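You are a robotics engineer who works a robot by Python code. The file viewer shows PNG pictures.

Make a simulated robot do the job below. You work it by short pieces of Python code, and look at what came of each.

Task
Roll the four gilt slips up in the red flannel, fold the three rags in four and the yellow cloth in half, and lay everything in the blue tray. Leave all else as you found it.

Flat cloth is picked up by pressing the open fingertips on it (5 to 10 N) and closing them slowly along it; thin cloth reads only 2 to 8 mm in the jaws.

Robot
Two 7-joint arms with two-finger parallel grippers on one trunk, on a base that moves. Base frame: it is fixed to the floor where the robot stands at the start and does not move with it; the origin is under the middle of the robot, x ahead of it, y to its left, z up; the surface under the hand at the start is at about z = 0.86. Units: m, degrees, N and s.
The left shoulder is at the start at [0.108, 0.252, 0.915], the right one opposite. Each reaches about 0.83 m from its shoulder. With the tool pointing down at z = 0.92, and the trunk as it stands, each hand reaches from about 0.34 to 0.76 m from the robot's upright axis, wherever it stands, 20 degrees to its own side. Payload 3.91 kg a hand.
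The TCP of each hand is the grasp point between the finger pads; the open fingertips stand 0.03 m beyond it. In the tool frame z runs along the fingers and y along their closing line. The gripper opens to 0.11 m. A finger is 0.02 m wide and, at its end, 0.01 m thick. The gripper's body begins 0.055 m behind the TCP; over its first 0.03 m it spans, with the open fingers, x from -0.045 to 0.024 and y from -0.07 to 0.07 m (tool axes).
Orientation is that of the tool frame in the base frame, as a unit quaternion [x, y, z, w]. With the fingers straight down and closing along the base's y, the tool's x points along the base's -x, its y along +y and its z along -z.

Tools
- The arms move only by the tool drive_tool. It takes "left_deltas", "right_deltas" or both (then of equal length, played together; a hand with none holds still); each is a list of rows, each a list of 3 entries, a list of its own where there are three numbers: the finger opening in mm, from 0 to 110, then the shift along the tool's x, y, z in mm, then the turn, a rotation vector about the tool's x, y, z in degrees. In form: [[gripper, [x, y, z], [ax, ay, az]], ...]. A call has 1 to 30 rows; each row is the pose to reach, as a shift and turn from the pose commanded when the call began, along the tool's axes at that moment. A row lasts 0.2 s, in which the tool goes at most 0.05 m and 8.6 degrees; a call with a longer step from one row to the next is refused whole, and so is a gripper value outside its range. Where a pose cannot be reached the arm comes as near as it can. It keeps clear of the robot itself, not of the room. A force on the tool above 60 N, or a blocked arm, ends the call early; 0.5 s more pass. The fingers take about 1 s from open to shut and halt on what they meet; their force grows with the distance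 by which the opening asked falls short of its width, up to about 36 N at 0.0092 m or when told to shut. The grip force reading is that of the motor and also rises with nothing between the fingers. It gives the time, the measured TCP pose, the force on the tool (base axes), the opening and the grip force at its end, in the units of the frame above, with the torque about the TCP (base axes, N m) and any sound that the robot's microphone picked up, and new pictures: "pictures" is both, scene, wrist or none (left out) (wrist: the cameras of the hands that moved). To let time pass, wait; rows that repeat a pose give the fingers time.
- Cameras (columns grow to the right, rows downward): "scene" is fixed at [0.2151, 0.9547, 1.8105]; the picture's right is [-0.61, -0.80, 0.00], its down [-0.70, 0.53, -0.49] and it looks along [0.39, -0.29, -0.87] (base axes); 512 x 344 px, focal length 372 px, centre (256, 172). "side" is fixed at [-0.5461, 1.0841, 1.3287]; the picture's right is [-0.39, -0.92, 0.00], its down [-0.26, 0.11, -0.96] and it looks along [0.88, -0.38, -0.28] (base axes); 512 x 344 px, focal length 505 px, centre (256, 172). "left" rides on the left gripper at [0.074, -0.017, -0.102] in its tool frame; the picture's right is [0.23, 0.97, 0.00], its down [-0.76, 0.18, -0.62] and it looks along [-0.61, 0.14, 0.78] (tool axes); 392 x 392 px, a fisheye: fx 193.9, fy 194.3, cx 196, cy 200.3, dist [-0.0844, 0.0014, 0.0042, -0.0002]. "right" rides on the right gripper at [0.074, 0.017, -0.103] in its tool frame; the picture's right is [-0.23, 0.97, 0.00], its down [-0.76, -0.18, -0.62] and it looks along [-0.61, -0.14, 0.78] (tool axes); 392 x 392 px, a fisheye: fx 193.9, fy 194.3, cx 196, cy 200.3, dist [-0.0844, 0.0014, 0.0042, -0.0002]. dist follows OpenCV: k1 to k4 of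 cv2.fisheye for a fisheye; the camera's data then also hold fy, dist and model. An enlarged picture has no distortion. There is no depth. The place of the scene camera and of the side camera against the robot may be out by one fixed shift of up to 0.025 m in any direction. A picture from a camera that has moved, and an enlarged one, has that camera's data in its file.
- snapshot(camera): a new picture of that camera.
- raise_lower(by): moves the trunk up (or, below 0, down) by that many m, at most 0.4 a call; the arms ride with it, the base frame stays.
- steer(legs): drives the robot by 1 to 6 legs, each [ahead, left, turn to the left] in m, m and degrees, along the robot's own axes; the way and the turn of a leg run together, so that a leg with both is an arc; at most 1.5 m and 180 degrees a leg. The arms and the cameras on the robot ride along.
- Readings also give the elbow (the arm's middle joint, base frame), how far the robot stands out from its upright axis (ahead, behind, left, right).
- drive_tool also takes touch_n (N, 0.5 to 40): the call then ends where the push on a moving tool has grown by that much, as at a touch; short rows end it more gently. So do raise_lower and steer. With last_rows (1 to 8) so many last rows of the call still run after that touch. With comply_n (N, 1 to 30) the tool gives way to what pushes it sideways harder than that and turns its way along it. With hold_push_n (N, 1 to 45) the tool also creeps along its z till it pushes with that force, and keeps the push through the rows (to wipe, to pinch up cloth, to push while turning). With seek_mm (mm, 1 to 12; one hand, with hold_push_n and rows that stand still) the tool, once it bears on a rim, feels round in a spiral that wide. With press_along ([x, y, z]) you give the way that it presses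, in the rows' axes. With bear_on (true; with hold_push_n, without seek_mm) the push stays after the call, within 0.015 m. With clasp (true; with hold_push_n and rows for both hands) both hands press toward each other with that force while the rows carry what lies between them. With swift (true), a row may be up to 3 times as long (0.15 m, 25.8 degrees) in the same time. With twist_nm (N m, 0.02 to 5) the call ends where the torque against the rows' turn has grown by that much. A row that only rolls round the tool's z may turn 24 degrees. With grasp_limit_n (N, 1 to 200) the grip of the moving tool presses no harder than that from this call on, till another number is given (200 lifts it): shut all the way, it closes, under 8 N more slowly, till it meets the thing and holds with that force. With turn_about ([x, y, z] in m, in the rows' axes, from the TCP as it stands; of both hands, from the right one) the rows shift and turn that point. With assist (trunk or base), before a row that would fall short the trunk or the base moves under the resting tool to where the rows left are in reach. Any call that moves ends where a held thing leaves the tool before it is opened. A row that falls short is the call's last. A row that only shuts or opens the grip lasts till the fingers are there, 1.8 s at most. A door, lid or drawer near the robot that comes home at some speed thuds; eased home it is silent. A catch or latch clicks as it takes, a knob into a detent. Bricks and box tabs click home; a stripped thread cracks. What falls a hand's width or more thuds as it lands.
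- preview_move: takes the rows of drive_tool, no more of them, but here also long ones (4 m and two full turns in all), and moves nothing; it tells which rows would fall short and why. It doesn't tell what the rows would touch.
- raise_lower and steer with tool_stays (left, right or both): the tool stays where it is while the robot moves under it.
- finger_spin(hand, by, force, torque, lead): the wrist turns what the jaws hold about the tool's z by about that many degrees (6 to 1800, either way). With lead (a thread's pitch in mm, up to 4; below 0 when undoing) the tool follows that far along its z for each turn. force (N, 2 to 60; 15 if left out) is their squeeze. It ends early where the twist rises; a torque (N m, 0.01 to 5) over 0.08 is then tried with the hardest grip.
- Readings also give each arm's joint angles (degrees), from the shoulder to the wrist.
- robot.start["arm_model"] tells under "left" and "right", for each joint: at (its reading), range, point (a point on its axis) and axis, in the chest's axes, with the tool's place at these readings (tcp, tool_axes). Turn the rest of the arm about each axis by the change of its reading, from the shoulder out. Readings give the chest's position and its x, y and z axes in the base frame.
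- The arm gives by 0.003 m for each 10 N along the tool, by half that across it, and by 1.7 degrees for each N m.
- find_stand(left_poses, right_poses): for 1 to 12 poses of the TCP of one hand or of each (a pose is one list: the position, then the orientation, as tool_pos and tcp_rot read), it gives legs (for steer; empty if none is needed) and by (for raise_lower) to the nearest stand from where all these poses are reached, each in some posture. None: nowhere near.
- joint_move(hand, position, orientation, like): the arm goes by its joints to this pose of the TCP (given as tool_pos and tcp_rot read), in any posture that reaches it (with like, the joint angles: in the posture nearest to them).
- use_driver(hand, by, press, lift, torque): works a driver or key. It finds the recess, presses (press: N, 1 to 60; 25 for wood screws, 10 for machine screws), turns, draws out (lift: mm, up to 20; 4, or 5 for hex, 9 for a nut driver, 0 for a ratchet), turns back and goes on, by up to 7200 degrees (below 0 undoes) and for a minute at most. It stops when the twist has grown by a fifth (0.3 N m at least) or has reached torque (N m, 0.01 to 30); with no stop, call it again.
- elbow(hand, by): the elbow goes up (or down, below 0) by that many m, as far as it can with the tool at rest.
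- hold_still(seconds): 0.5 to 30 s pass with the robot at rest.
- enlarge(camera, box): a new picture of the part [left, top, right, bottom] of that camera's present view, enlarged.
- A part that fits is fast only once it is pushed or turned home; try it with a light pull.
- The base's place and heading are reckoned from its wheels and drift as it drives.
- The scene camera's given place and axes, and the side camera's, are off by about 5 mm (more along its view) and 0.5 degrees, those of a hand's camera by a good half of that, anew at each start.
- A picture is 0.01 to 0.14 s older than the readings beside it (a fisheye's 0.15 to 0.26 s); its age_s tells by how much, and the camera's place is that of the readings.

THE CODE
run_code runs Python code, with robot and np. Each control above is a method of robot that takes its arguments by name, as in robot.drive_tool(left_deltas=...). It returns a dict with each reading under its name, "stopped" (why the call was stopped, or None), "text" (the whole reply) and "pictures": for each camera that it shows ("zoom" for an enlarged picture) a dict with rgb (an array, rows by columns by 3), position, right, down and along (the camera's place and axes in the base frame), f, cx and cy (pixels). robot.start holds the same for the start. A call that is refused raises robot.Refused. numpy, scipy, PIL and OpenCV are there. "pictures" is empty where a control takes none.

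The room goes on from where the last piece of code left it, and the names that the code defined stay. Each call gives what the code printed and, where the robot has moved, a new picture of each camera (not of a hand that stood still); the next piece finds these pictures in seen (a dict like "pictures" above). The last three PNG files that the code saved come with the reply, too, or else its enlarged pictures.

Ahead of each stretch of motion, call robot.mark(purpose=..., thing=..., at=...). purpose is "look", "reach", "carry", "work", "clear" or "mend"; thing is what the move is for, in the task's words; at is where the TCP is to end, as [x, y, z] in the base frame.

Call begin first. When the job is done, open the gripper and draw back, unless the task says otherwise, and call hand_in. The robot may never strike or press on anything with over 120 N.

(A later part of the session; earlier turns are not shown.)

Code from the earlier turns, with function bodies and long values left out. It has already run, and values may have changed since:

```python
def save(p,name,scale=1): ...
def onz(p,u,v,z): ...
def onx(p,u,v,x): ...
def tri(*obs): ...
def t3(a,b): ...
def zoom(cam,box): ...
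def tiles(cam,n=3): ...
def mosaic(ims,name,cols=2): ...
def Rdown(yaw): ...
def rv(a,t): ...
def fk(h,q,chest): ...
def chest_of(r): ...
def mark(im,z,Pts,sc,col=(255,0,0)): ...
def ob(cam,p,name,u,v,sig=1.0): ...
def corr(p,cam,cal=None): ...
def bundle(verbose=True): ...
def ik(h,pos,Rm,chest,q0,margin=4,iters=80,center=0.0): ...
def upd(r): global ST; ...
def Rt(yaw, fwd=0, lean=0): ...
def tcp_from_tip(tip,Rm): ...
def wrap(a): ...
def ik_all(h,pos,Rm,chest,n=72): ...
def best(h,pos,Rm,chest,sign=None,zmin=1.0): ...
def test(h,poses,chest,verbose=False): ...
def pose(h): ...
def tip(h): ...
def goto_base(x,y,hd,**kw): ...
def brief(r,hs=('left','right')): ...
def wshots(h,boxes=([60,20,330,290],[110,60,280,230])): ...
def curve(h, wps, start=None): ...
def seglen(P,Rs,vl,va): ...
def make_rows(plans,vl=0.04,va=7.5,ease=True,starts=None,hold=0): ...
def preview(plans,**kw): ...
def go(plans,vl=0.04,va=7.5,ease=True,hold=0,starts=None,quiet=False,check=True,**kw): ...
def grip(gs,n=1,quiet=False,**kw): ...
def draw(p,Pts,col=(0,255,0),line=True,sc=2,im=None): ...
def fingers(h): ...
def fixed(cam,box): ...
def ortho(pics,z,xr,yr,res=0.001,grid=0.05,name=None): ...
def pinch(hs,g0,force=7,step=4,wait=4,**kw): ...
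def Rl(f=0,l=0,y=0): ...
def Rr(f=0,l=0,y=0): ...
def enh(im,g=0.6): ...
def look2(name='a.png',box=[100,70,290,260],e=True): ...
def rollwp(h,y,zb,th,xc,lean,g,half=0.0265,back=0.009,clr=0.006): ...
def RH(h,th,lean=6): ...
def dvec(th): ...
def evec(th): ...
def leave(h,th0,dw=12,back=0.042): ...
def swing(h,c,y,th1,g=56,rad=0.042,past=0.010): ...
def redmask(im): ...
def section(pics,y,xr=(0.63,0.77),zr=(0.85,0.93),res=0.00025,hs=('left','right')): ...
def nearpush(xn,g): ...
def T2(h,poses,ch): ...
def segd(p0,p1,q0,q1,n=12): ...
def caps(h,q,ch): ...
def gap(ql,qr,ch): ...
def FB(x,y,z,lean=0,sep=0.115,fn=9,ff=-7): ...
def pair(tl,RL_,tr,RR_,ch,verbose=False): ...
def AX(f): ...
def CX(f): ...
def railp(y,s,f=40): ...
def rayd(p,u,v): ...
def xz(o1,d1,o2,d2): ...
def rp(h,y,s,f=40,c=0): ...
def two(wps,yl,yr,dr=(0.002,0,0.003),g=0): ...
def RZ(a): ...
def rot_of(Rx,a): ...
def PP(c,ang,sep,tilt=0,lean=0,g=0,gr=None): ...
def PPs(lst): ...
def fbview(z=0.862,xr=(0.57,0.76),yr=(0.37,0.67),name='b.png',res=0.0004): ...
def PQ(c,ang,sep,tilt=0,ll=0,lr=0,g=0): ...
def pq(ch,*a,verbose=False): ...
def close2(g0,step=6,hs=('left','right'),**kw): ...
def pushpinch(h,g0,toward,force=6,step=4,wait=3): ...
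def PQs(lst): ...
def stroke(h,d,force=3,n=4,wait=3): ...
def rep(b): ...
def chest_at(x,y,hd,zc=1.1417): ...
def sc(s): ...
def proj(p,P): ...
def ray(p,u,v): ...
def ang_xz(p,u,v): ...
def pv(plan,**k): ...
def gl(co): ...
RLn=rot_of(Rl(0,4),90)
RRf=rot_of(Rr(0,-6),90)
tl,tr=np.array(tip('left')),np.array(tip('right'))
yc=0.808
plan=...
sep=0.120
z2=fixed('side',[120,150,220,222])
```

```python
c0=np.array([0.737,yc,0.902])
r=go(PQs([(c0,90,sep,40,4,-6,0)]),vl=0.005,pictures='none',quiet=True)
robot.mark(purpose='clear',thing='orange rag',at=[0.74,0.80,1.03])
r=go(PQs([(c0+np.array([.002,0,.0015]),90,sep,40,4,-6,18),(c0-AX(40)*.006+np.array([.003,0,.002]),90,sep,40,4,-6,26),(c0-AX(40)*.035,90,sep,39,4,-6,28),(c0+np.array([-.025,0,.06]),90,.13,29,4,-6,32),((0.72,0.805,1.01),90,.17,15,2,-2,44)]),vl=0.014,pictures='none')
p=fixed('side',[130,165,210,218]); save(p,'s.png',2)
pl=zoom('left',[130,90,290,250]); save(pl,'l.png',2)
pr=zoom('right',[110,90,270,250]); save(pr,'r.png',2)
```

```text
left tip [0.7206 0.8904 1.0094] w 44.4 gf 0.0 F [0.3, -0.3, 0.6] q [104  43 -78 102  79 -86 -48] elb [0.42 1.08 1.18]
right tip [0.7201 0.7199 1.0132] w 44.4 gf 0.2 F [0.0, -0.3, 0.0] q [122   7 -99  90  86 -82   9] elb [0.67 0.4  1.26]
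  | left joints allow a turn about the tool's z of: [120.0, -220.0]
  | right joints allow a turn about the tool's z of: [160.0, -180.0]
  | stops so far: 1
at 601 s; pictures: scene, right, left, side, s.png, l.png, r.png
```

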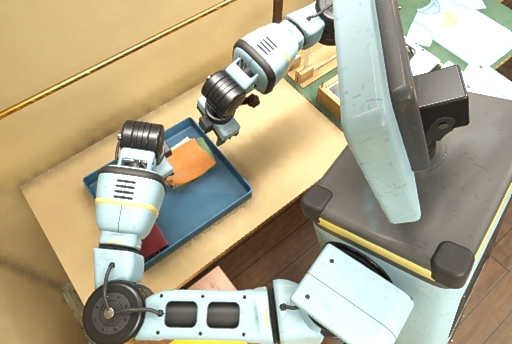

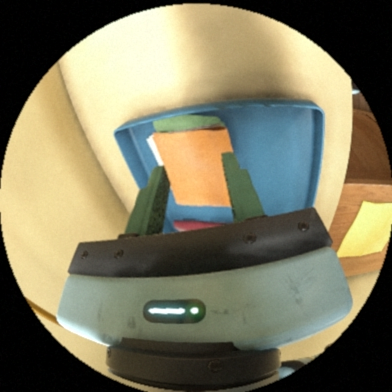

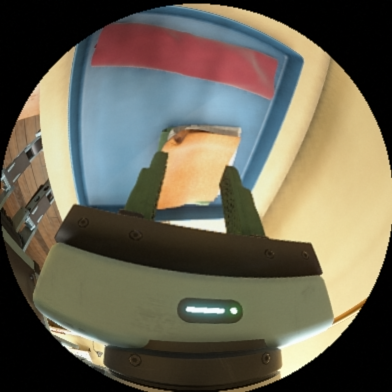

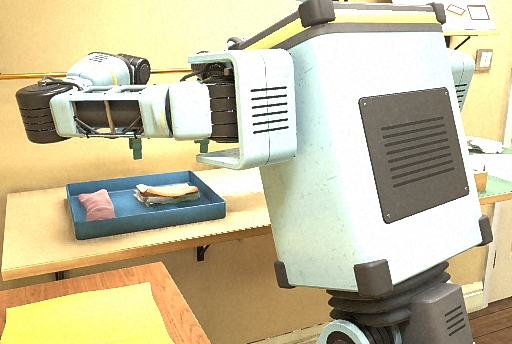

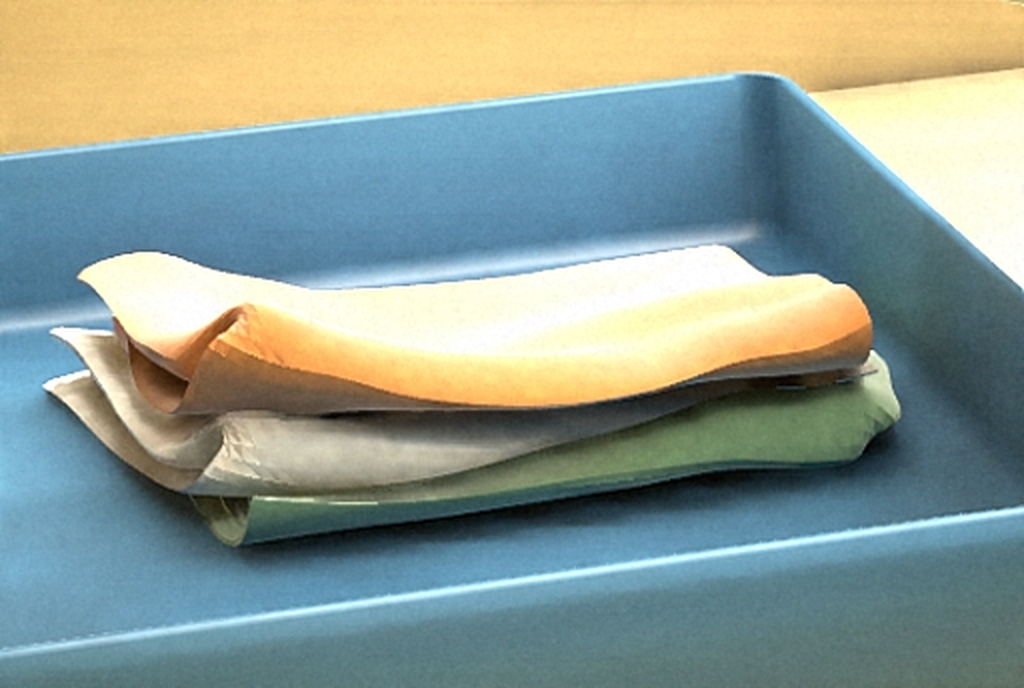

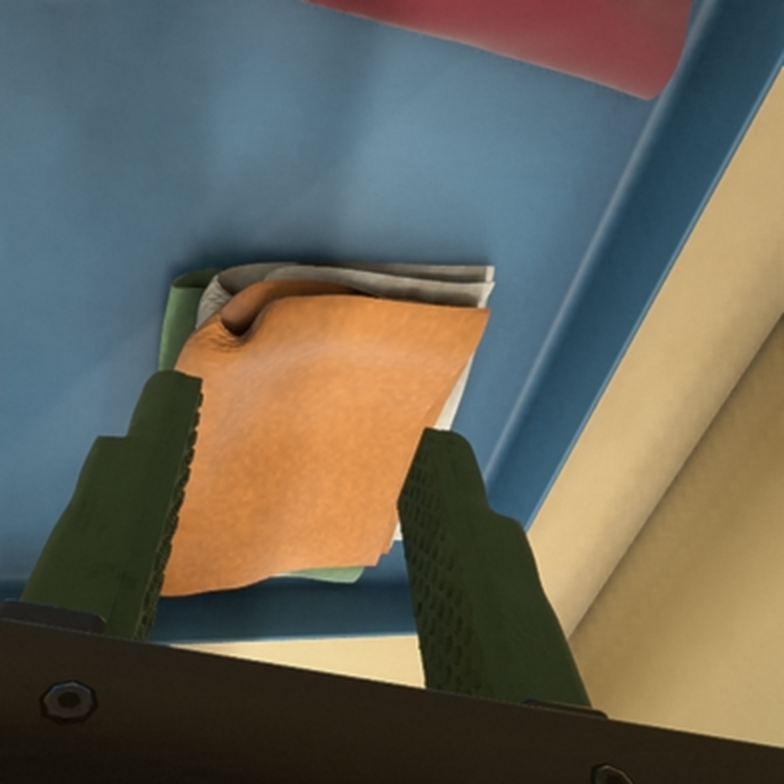

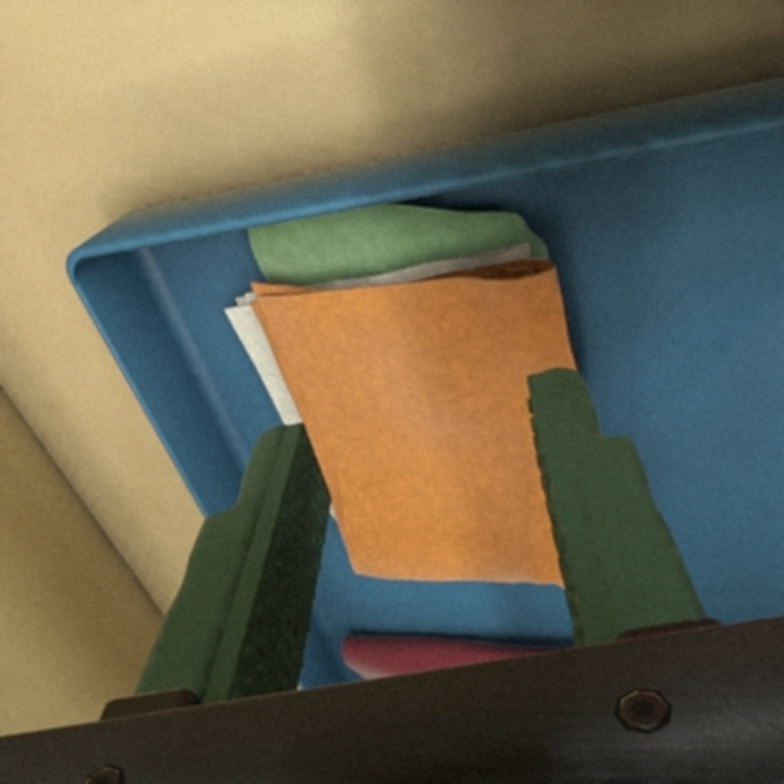

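```python
p=fixed('side',[0,230,230,344]); save(p,'s.png',2)
pr=zoom('right',[310,160,392,290]); save(pr,'r.png',2)
sepY=0.22
for b in [(0.246,0.561,15),(0.27,0.58,15),(0.27,0.58,20),(0.24,0.58,22),(0.20,0.58,22),(0.30,0.58,18)]:
    ch=chest_at(*b,1.203)
    print(b,'B',[pq(ch,(x,0.842,z),90,sepY,t,0,-2) for x,z,t in ((0.61,1.03,0),(0.595,0.98,-4),(0.64,0.92,-16),(0.69,0.88,-26),(0.71,0.92,-22))])
    print(b,'A',[pq(ch,(x,0.842,z),90,sepY,t,0,-2) for x,z,t in ((0.70,0.98,5),(0.62,0.88,18))])
for b in [(0.25,0.57,80),(0.25,0.58,90),(0.25,0.58,70),(0.27,0.58,75)]:
    ch=chest_at(*b,1.203)
    print(b,[pq(ch,(0.268,1.065,z),180,sepY,0,0,0) for z in (0.82,0.90,1.05)])
```

```text
(0.246, 0.561, 15) B ['L31 R26 g117', 'L32 R26 g117', 'L29 R27 g117', 'L23 R22 g117', 'L23 R22 g117']
(0.246, 0.561, 15) A ['L37 R28 g117', 'L23 R23 g117']
(0.27, 0.58, 15) B ['L26 R28 g117', 'L25 R28 g117', 'L29 R31 g117', 'L25 R28 g117', 'L25 R28 g117']
(0.27, 0.58, 15) A ['L36 R30 g117', 'L17 R24 g117']
(0.27, 0.58, 20) B ['L31 R33 g117', 'L30 R34 g117', 'L30 R37 g117', 'L24 R35 g117', 'L24 R35 g117']
(0.27, 0.58, 20) A ['L37 R36 g117', 'L21 R27 g117']
(0.24, 0.58, 22) B ['L34 R37 g117', 'L34 R37 g117', 'L29 R39 g117', 'L21 R36 g117', 'L21 R36 g117']
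(0.24, 0.58, 22) A ['L39 R39 g117', 'L29 R31 g117']
(0.2, 0.58, 22) B ['L32 R37 g117', 'L33 R38 g117', 'L27 R39 g117', 'L-- R33', 'L-- R33']
(0.2, 0.58, 22) A ['L37 R39 g117', 'L38 R34 g117']
(0.3, 0.58, 18) B ['L23 R30 g117', 'L22 R30 g117', 'L31 R34 g117', 'L26 R33 g117', 'L26 R33 g117']
(0.3, 0.58, 18) A ['L36 R33 g117', 'L14 R23 g117']
(0.25, 0.57, 80) ['L42 R37 g110', 'L37 R37 g110', 'L32 R34 g110']
(0.25, 0.58, 90) ['L41 R41 g110', 'L39 R38 g110', 'L34 R34 g110']
(0.25, 0.58, 70) ['L32 R23 g110', 'L26 R25 g110', 'L26 R25 g110']
(0.27, 0.58, 75) ['L35 R28 g110', 'L30 R29 g110', 'L30 R29 g110']
at 601 s; pictures: s.png, r.png
```

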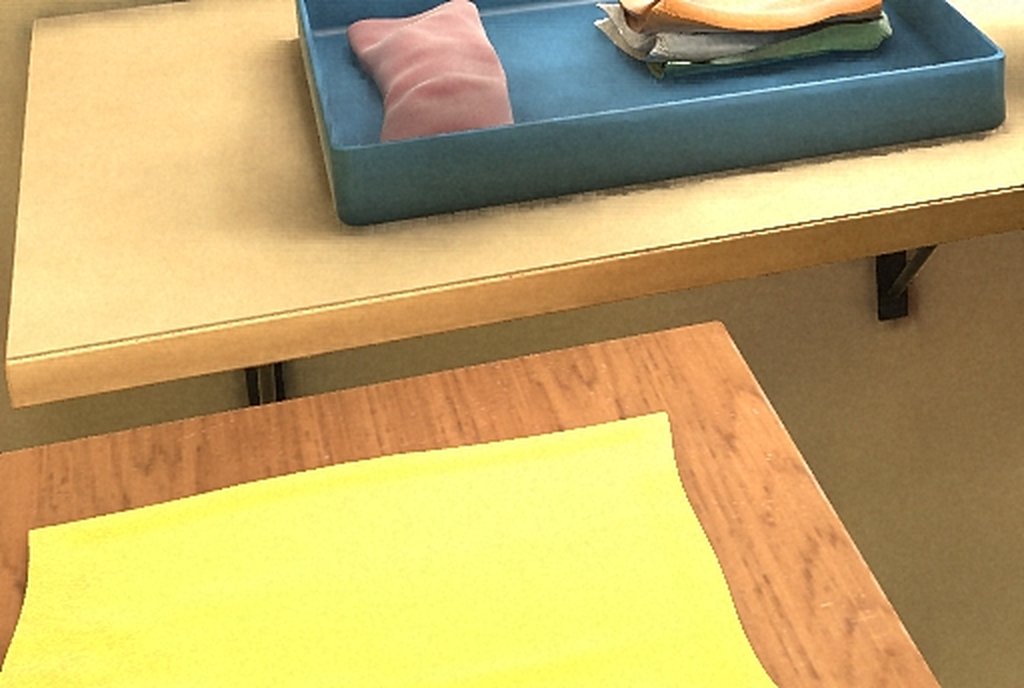

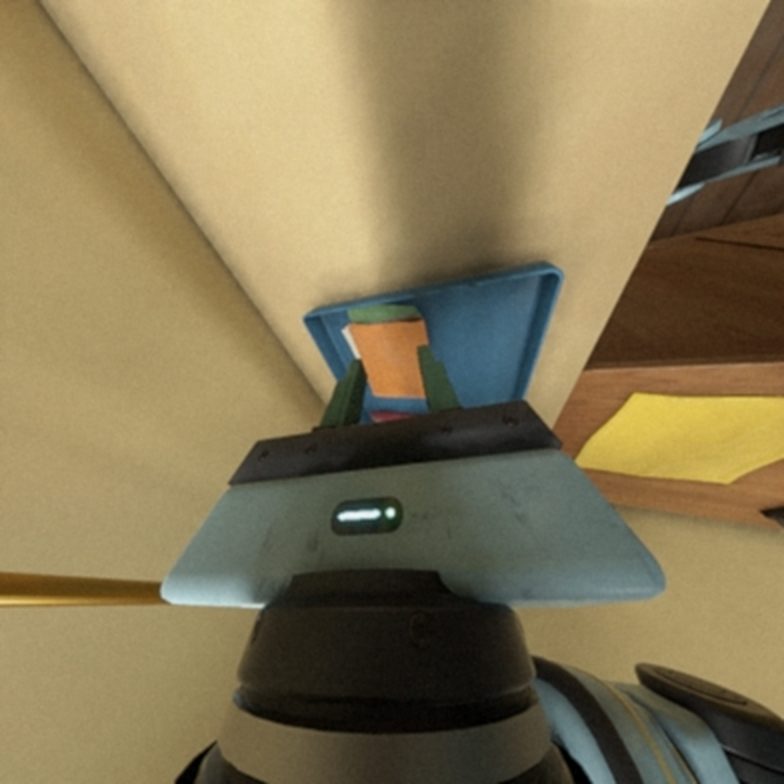

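```python
robot.mark(purpose='reach',thing='yellow cloth',at=[0.16,1.065,0.85])
r=goto_base(0.246,0.565,80); print(r['stopped'],r['robot x, y, heading'],r['chest position'])
brief(r,['left','right'])
pl,pr=fbview(0.821,(0.08,0.50),(0.86,1.28),res=0.0008)
```

```text
None [0.2436, 0.5627, 81.4] [0.2491, 0.5887, 1.2042]
left tip [0.1356 1.133  1.0099] w 44.4 gf 0.0 F [-0.1, 0.3, 0.5] q [104  43 -78 102  79 -86 -48] elb [-0.16  0.94  1.18]
right tip [0.2914 1.0637 1.0134] w 44.4 gf 0.1 F [0.2, -0.1, 0.3] q [122   7 -99  90  86 -82   9] elb [0.56 0.89 1.26]
  | stops so far: 1
at 604 s; pictures: scene, right, left, side, b.png
```

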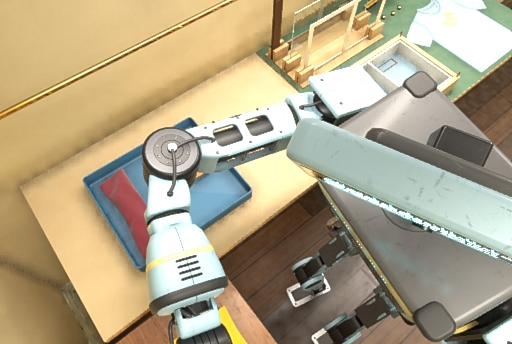

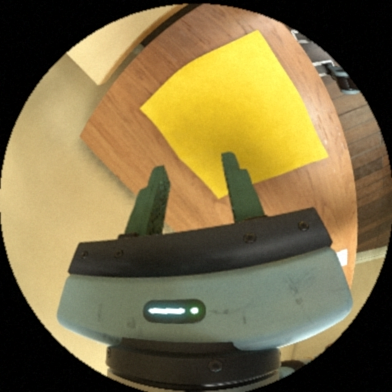

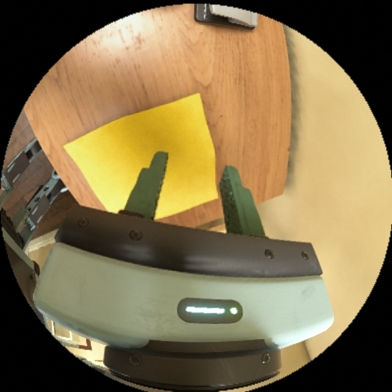

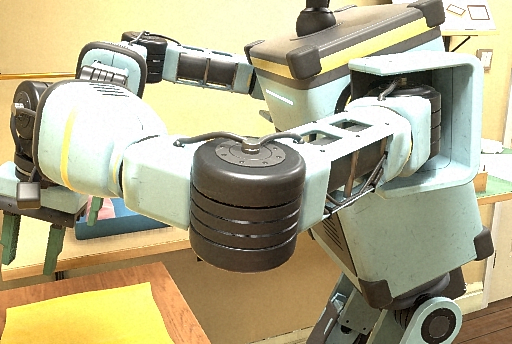

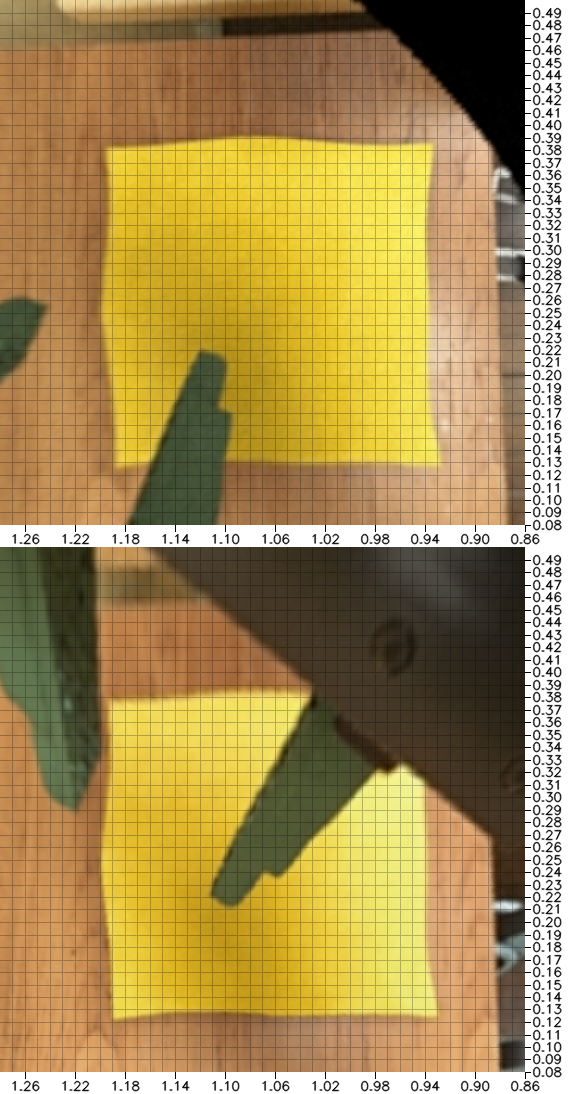

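```python
a=zoom('left',[170,0,280,70]); save(a,'a.png',1.5)
RLy=rot_of(Rl(0,0),91); RRy=rot_of(Rr(0,0),91)
robot.mark(purpose='reach',thing='yellow cloth',at=[0.145,1.058,0.85])
r=go({'left':[((0.143,1.075,0.93),rot_of(Rl(3,0),86),44),((0.144,1.058,0.865),RLy,44)],'right':[((0.355,1.062,0.935),rot_of(Rr(3,0),86),44),((0.367,1.062,0.868),RRy,44)]},vl=0.03,pictures='none')
pl,pr=fbview(0.821,(0.10,0.42),(0.90,1.22),res=0.0006)
```

```text
left tip [0.1445 1.0578 0.8653] w 44.4 gf 0.0 F [0.1, 0.1, 0.3] q [ 92  38 -86 102  75 -86 -17] elb [-0.14  0.94  1.11]
right tip [0.3673 1.0616 0.8679] w 44.4 gf 0.1 F [0.3, 0.0, -0.1] q [ 106   15 -104   82   88  -75  -31] elb [0.61 0.88 1.17]
  | left joints allow a turn about the tool's z of: [150.0, -200.0]
  | right joints allow a turn about the tool's z of: [200.0, -140.0]
  | stops so far: 1
at 607 s; pictures: scene, right, left, side, a.png, b.png
```

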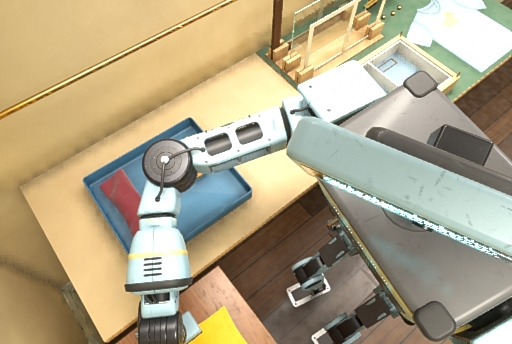

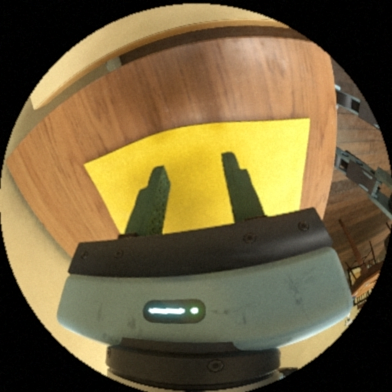

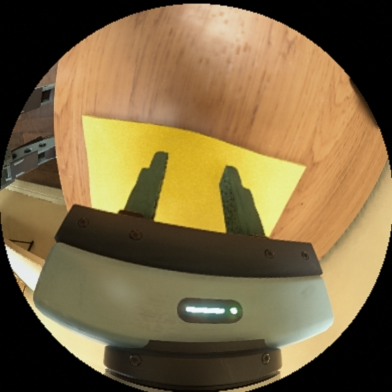

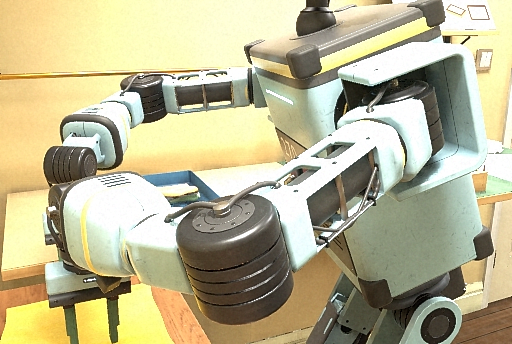

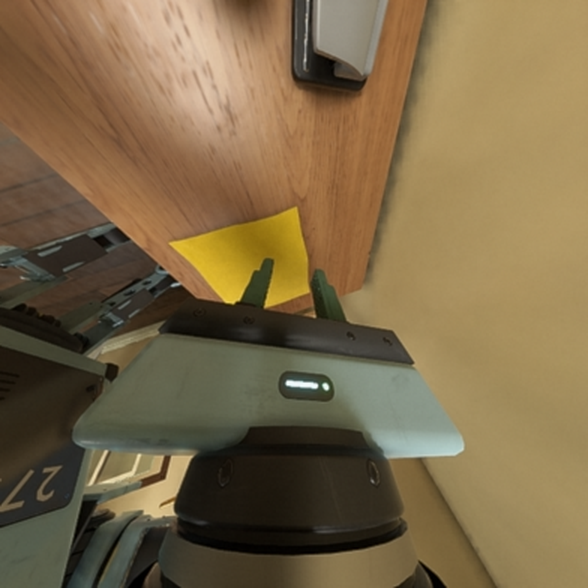

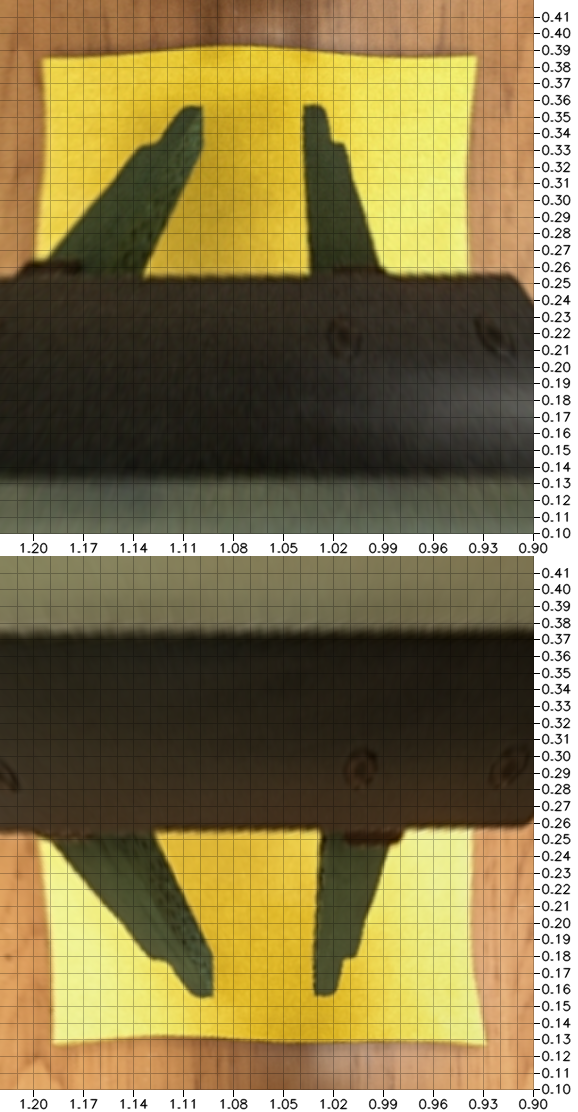

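```python
r=go({'left':[((0.148,1.0555,0.826),RLy,44)],'right':[((0.373,1.062,0.829),RRy,44)]},vl=0.012,pictures='none')
r=pinch(['left','right'],44,force=8,step=4,wait=7)
look2('a.png',[100,90,290,260],False)
pl,pr=fbview(0.821,(0.10,0.42),(0.90,1.22),res=0.0006)
```

```text
left tip [0.1482 1.055  0.8263] w 44.4 gf 0.0 F [0.0, 0.2, 0.6] q [ 88  37 -87 100  71 -83 -17] elb [-0.13  0.93  1.09]
right tip [0.3734 1.0622 0.8286] w 44.4 gf 0.2 F [0.3, 0.3, -0.1] q [ 103   14 -106   79   87  -72  -33] elb [0.6  0.88 1.15]
  | left joints allow a turn about the tool's z of: [150.0, -210.0]
  | right joints allow a turn about the tool's z of: [200.0, -130.0]
  | stops so far: 1
left tip [0.1486 1.0554 0.8189] w 4.4 gf 35.7 F [-0.3, -1.2, 8.4] q [ 87  37 -87  99  71 -82 -18] elb [-0.13  0.93  1.09]
right tip [0.3722 1.0622 0.8231] w 4.4 gf 36.5 F [1.1, 0.4, 8.0] q [ 102   14 -106   78   86  -71  -33] elb [0.6  0.88 1.14]
  | left joints allow a turn about the tool's z of: [150.0, -210.0]
  | right joints allow a turn about the tool's z of: [210.0, -130.0]
  | stops so far: 1
at 613 s; pictures: scene, right, left, side, a.png, b.png
```

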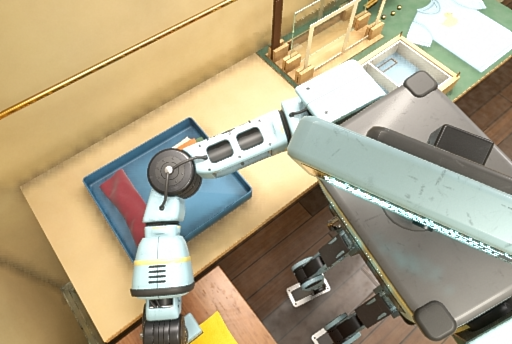

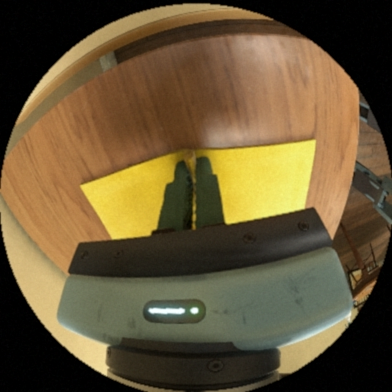

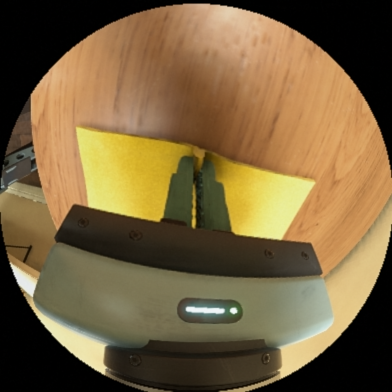

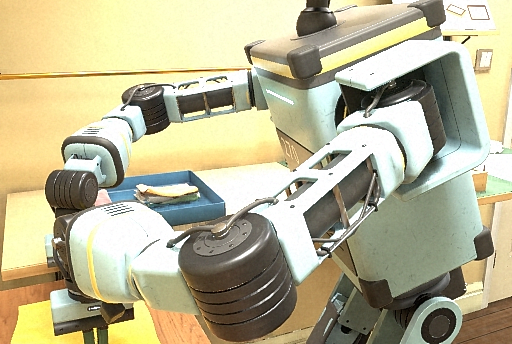

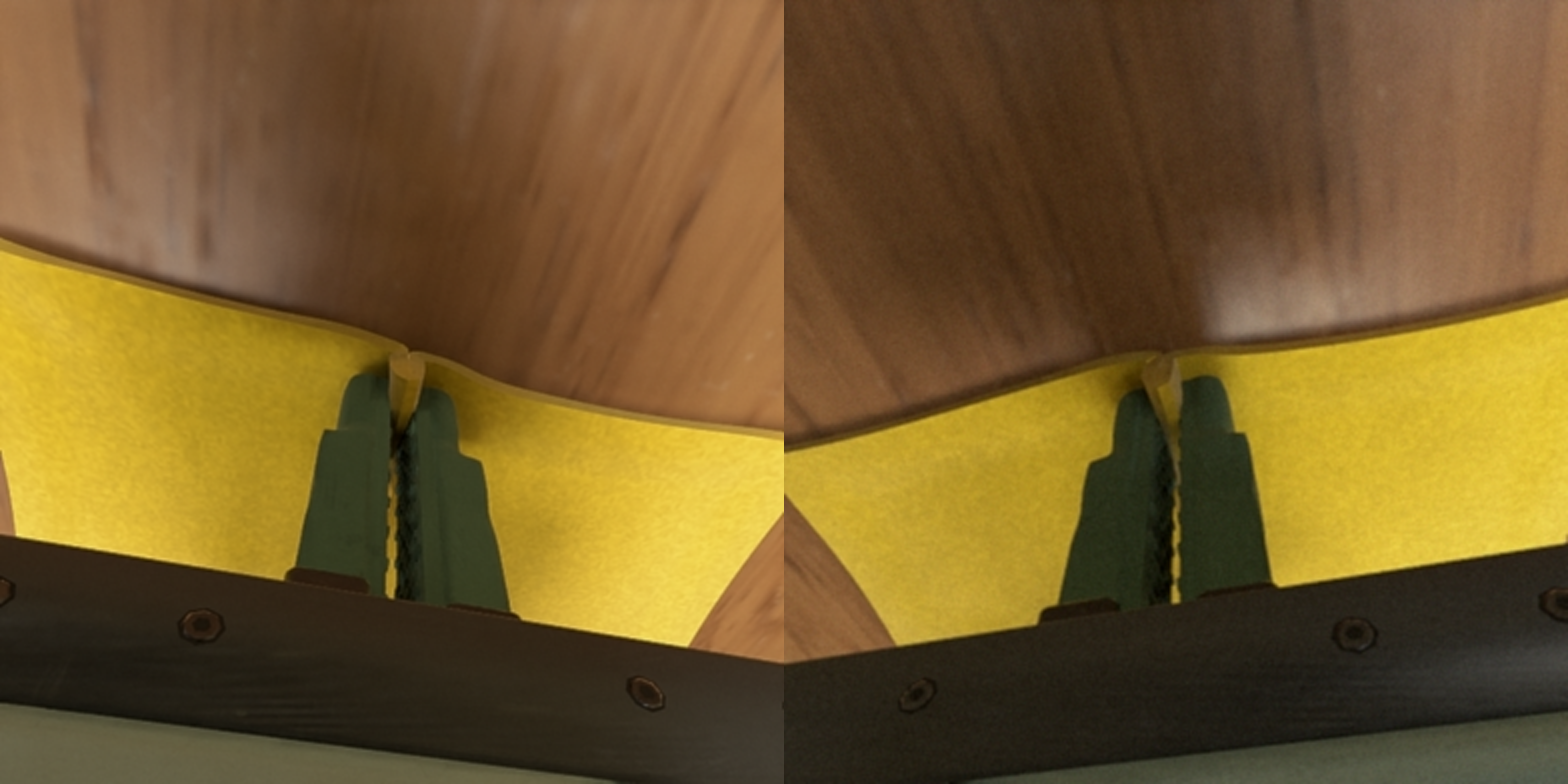

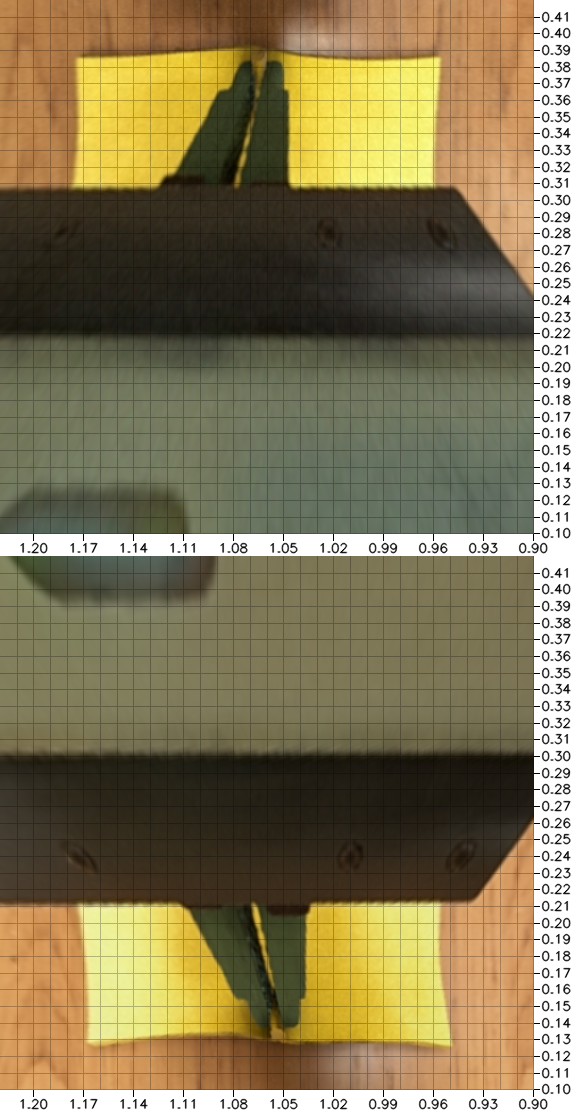

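```python
robot.mark(purpose='work',thing='yellow cloth',at=[0.14,1.05,1.09])
tl,tr=np.array(tip('left')),np.array(tip('right'))
r=go({'left':[(tl+[0,0,0.02],RLy,0),(tl+[0,0,0.12],RLy,0),(tl+[0,-0.01,0.235],RLy,0)],'right':[(tr+[0,0,0.02],RRy,0),(tr+[0,0,0.12],RRy,0),(tr+[0,-0.01,0.235],RRy,0)]},vl=0.018,pictures='none')
look2('a.png',[110,60,290,240],False)
p=fixed('side',[0,170,200,344]); save(p,'s.png',2)
```

```text
left tip [0.1487 1.0451 1.0504] w 4.4 gf 35.5 F [0.8, 0.1, -0.1] q [ 111   38  -78  106   94 -102  -12] elb [-0.14  0.95  1.21]
right tip [0.3738 1.0522 1.0535] w 4.4 gf 36.6 F [-0.4, -0.3, -0.4] q [122  18 -94  87 101 -91 -31] elb [0.62 0.87 1.26]
  | left joints allow a turn about the tool's z of: [160.0, -180.0]
  | right joints allow a turn about the tool's z of: [230.0, -140.0]
  | stops so far: 1
at 618 s; pictures: scene, right, left, side, a.png, s.png
```

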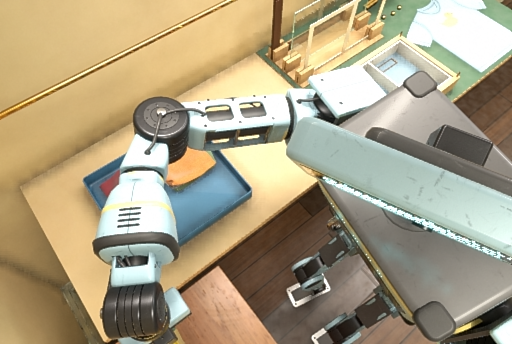

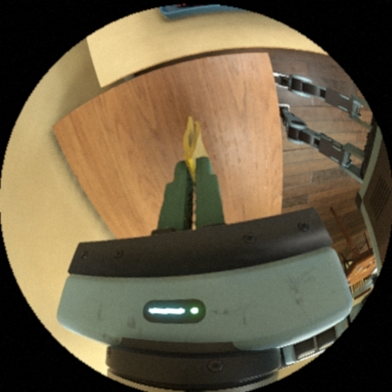

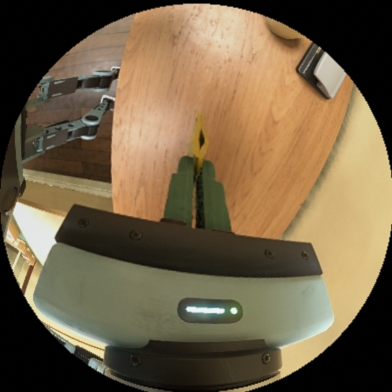

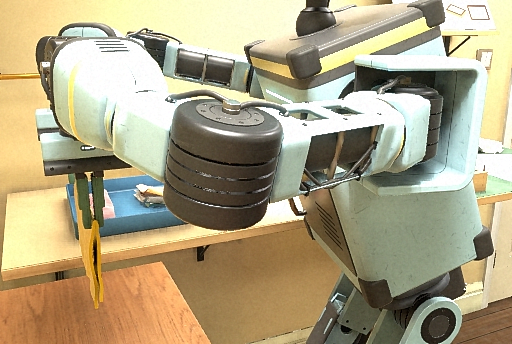

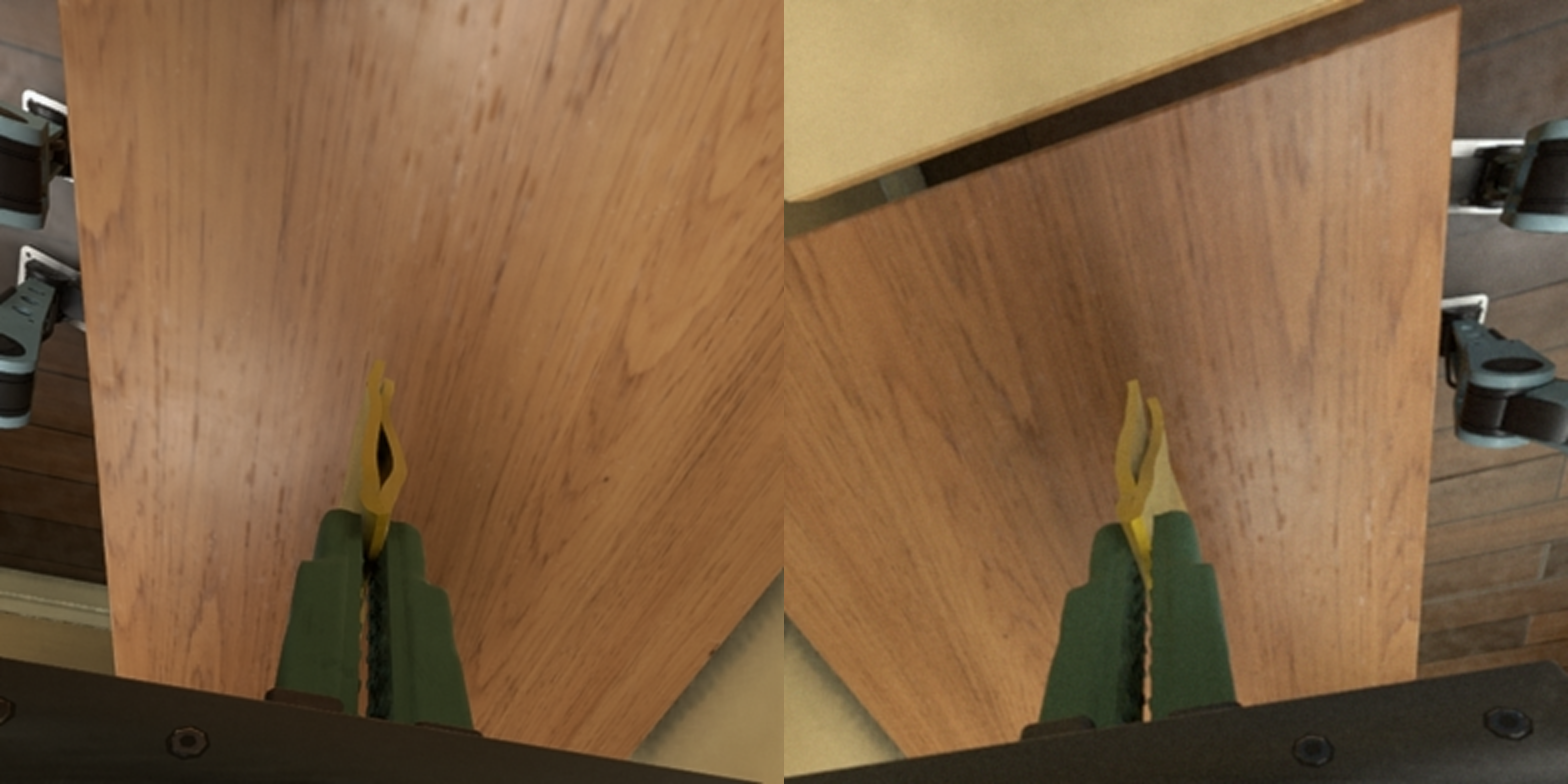

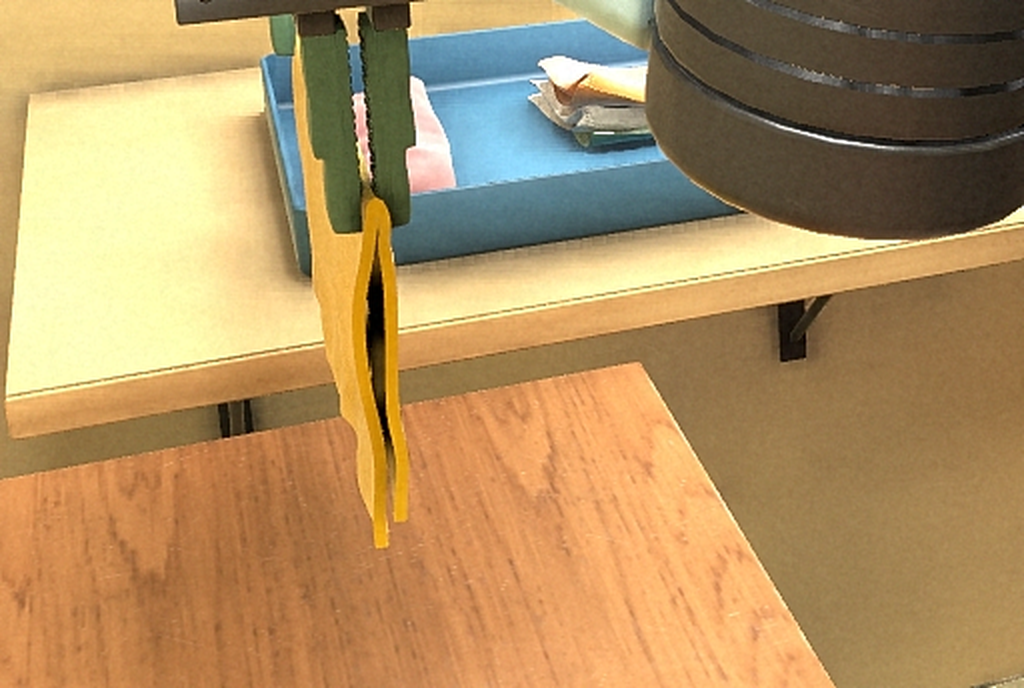

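```python
robot.mark(purpose='carry',thing='yellow cloth',at=[0.70,0.955,0.905])
r=goto_base(0.246,0.566,20); print(r['stopped'],r['robot x, y, heading'],r['chest position'])
tl,tr=np.array(tip('left')),np.array(tip('right'));print(tl,tr,np.linalg.norm((tl-tr)[:2]),np.degrees(np.arctan2(*(tl-tr)[[1,0]])))
sep=float(np.linalg.norm((tl-tr)[:2])); DR=np.array([0,0,0.0035]); yc=0.842
r=go(PQs([((0.628,yc,1.035),90,sep,0,0,0)]),vl=0.02,va=5,pictures='none')
look2('a.png',[90,40,300,240],False)
pl,pr=fbview(0.861,(0.55,0.80),(0.67,1.03),res=0.0005)
p=fixed('side',[50,110,240,250]); save(p,'s.png',2)
```

```text
None [0.2496, 0.5667, 20.2] [0.2724, 0.5756, 1.2045]
[0.6232 0.8847 1.0503] [0.7379 0.6911 1.054 ] 0.22499299455817387 120.66549012719523
left tip [0.6284 0.9536 1.0356] w 4.4 gf 36.0 F [0.0, -0.4, 0.1] q [ 108   45  -77  102   91 -101  -53] elb [0.37 1.11 1.2 ]
right tip [0.6284 0.73   1.0381] w 4.4 gf 36.2 F [0.3, 0.1, -0.4] q [124  10 -95  99 103 -86  17] elb [0.69 0.43 1.27]
  | left joints allow a turn about the tool's z of: [110.0, -220.0]
  | right joints allow a turn about the tool's z of: [190.0, -190.0]
  | stops so far: 1
at 626 s; pictures: scene, right, left, side, a.png, b.png, s.png
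```

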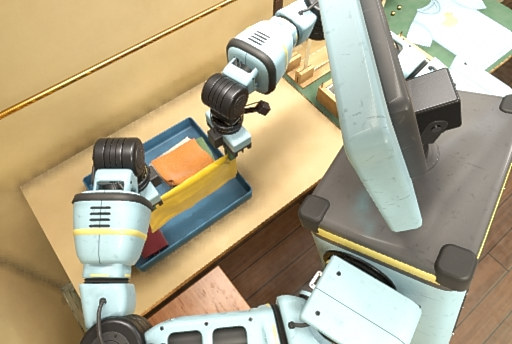

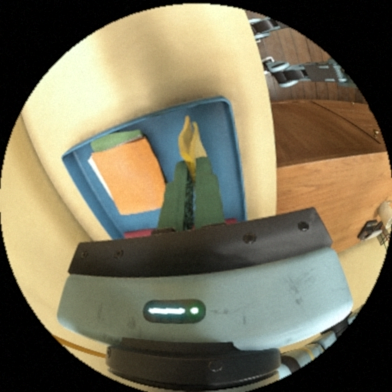

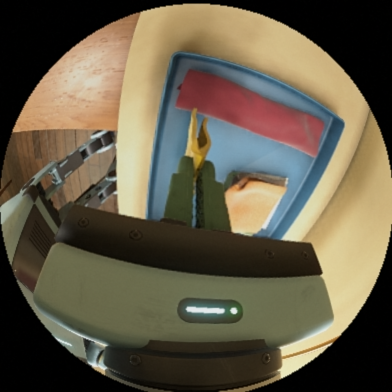

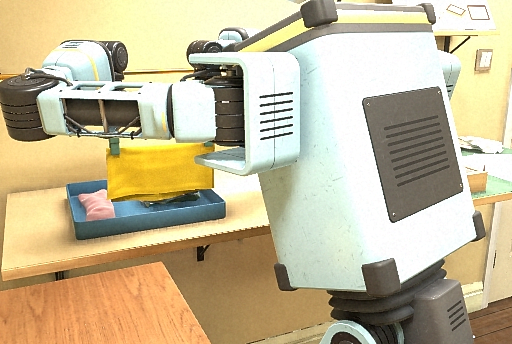

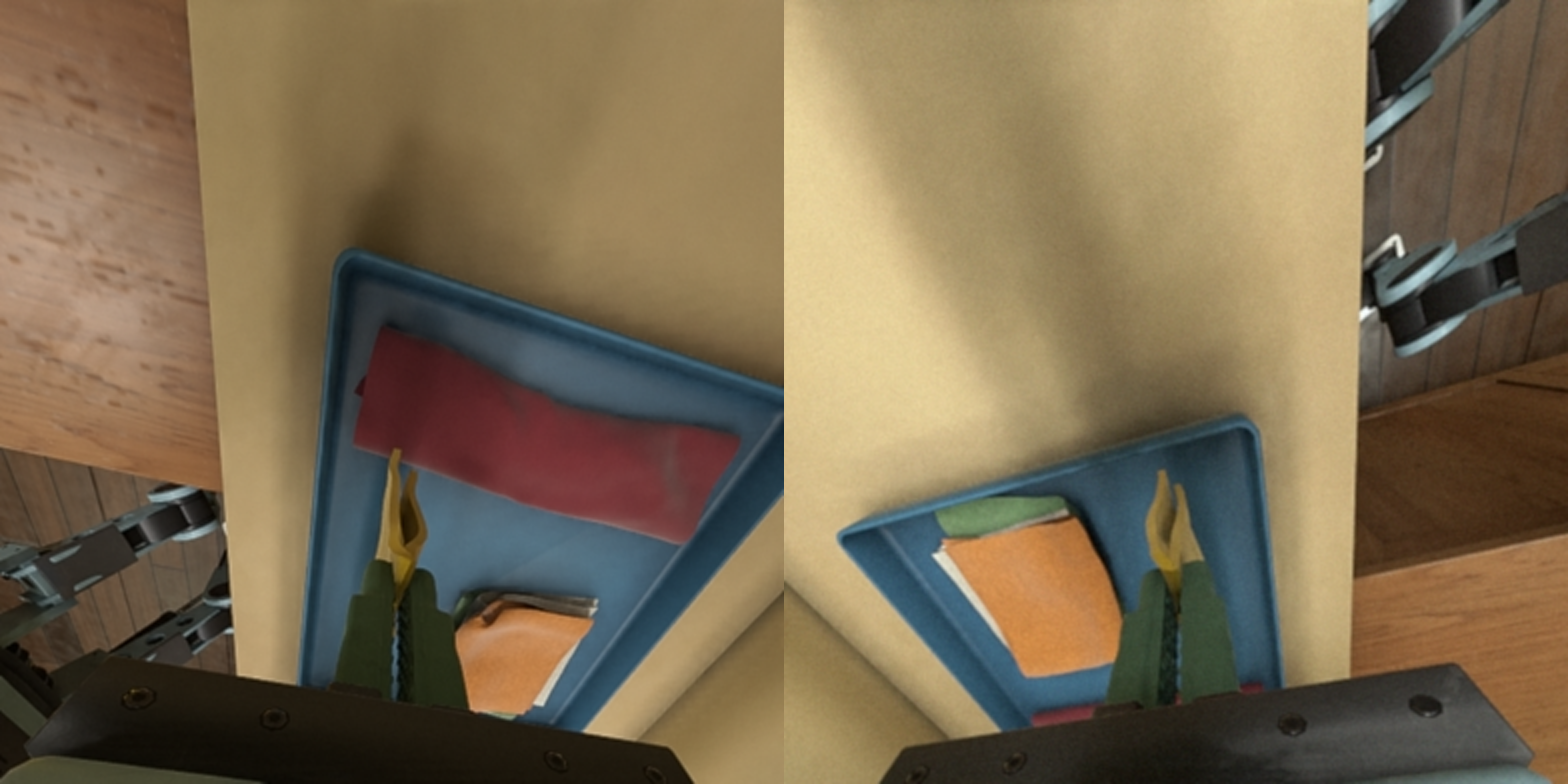

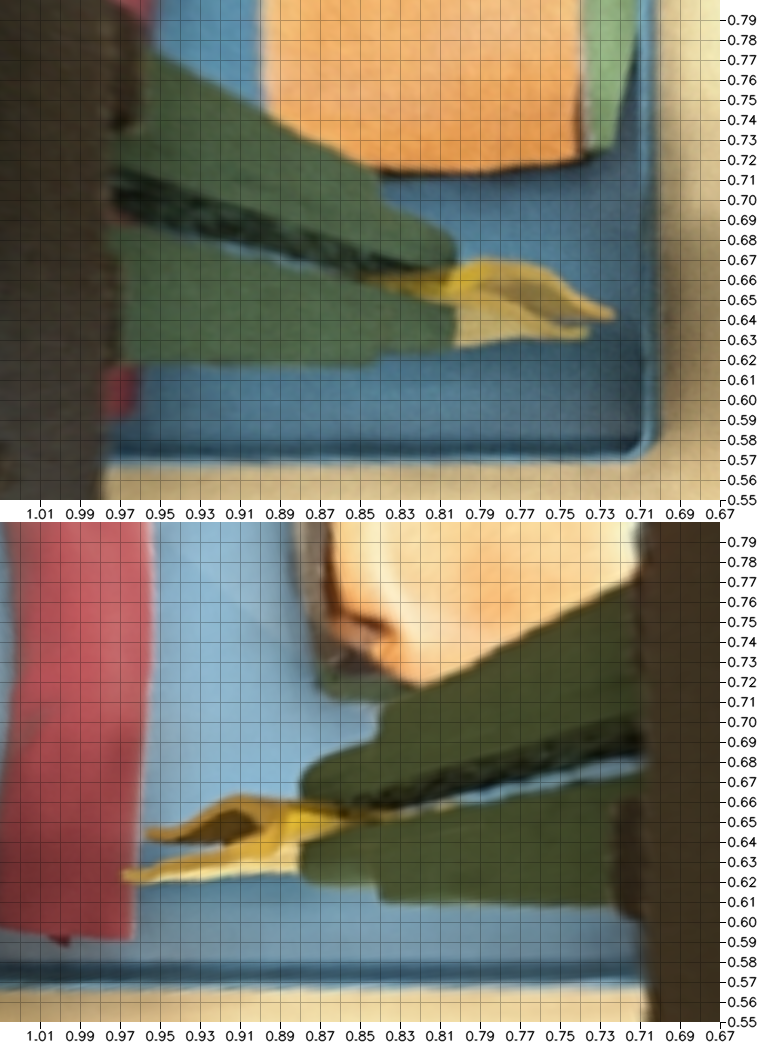

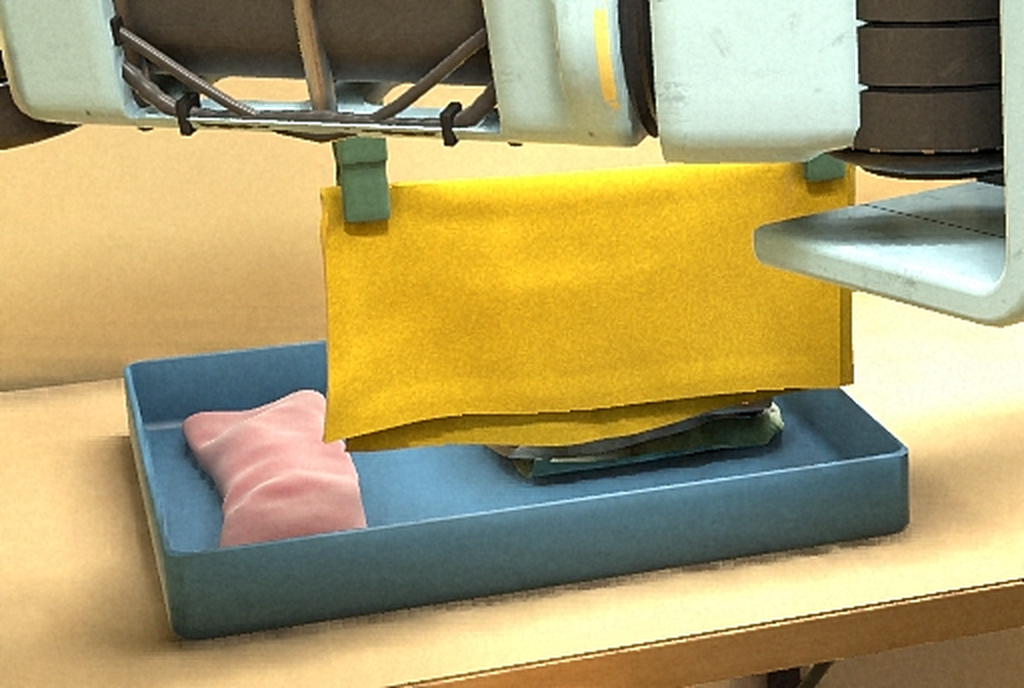

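```python
yc=0.844
robot.mark(purpose='carry',thing='yellow cloth',at=[0.695,0.956,0.92])
r=go(PQs([((0.614,yc,1.002),90,sep,-1,0,0),((0.602,yc,0.979),90,sep,-5,0,0),((0.613,yc,0.962),90,sep,-11,0,0),((0.640,yc,0.936),90,sep,-19,0,0)]),vl=0.009,va=4,pictures='none')
look2('a.png',[110,70,290,250],False)
p=fixed('side',[90,150,240,245]); save(p,'s.png',2)
```

```text
left tip [0.6403 0.9567 0.9358] w 4.4 gf 35.6 F [-0.6, -0.8, -0.2] q [ 101   33  -85   80   91 -106  -63] elb [0.42 1.07 1.15]
right tip [0.6396 0.7316 0.9392] w 4.4 gf 35.8 F [-0.4, 0.3, -0.6] q [108  12 -96  85 108 -82   1] elb [0.7  0.42 1.18]
  | left joints allow a turn about the tool's z of: [110.0, -230.0]
  | right joints allow a turn about the tool's z of: [200.0, -170.0]
  | stops so far: 1
at 630 s; pictures: scene, right, left, side, a.png, s.png
```

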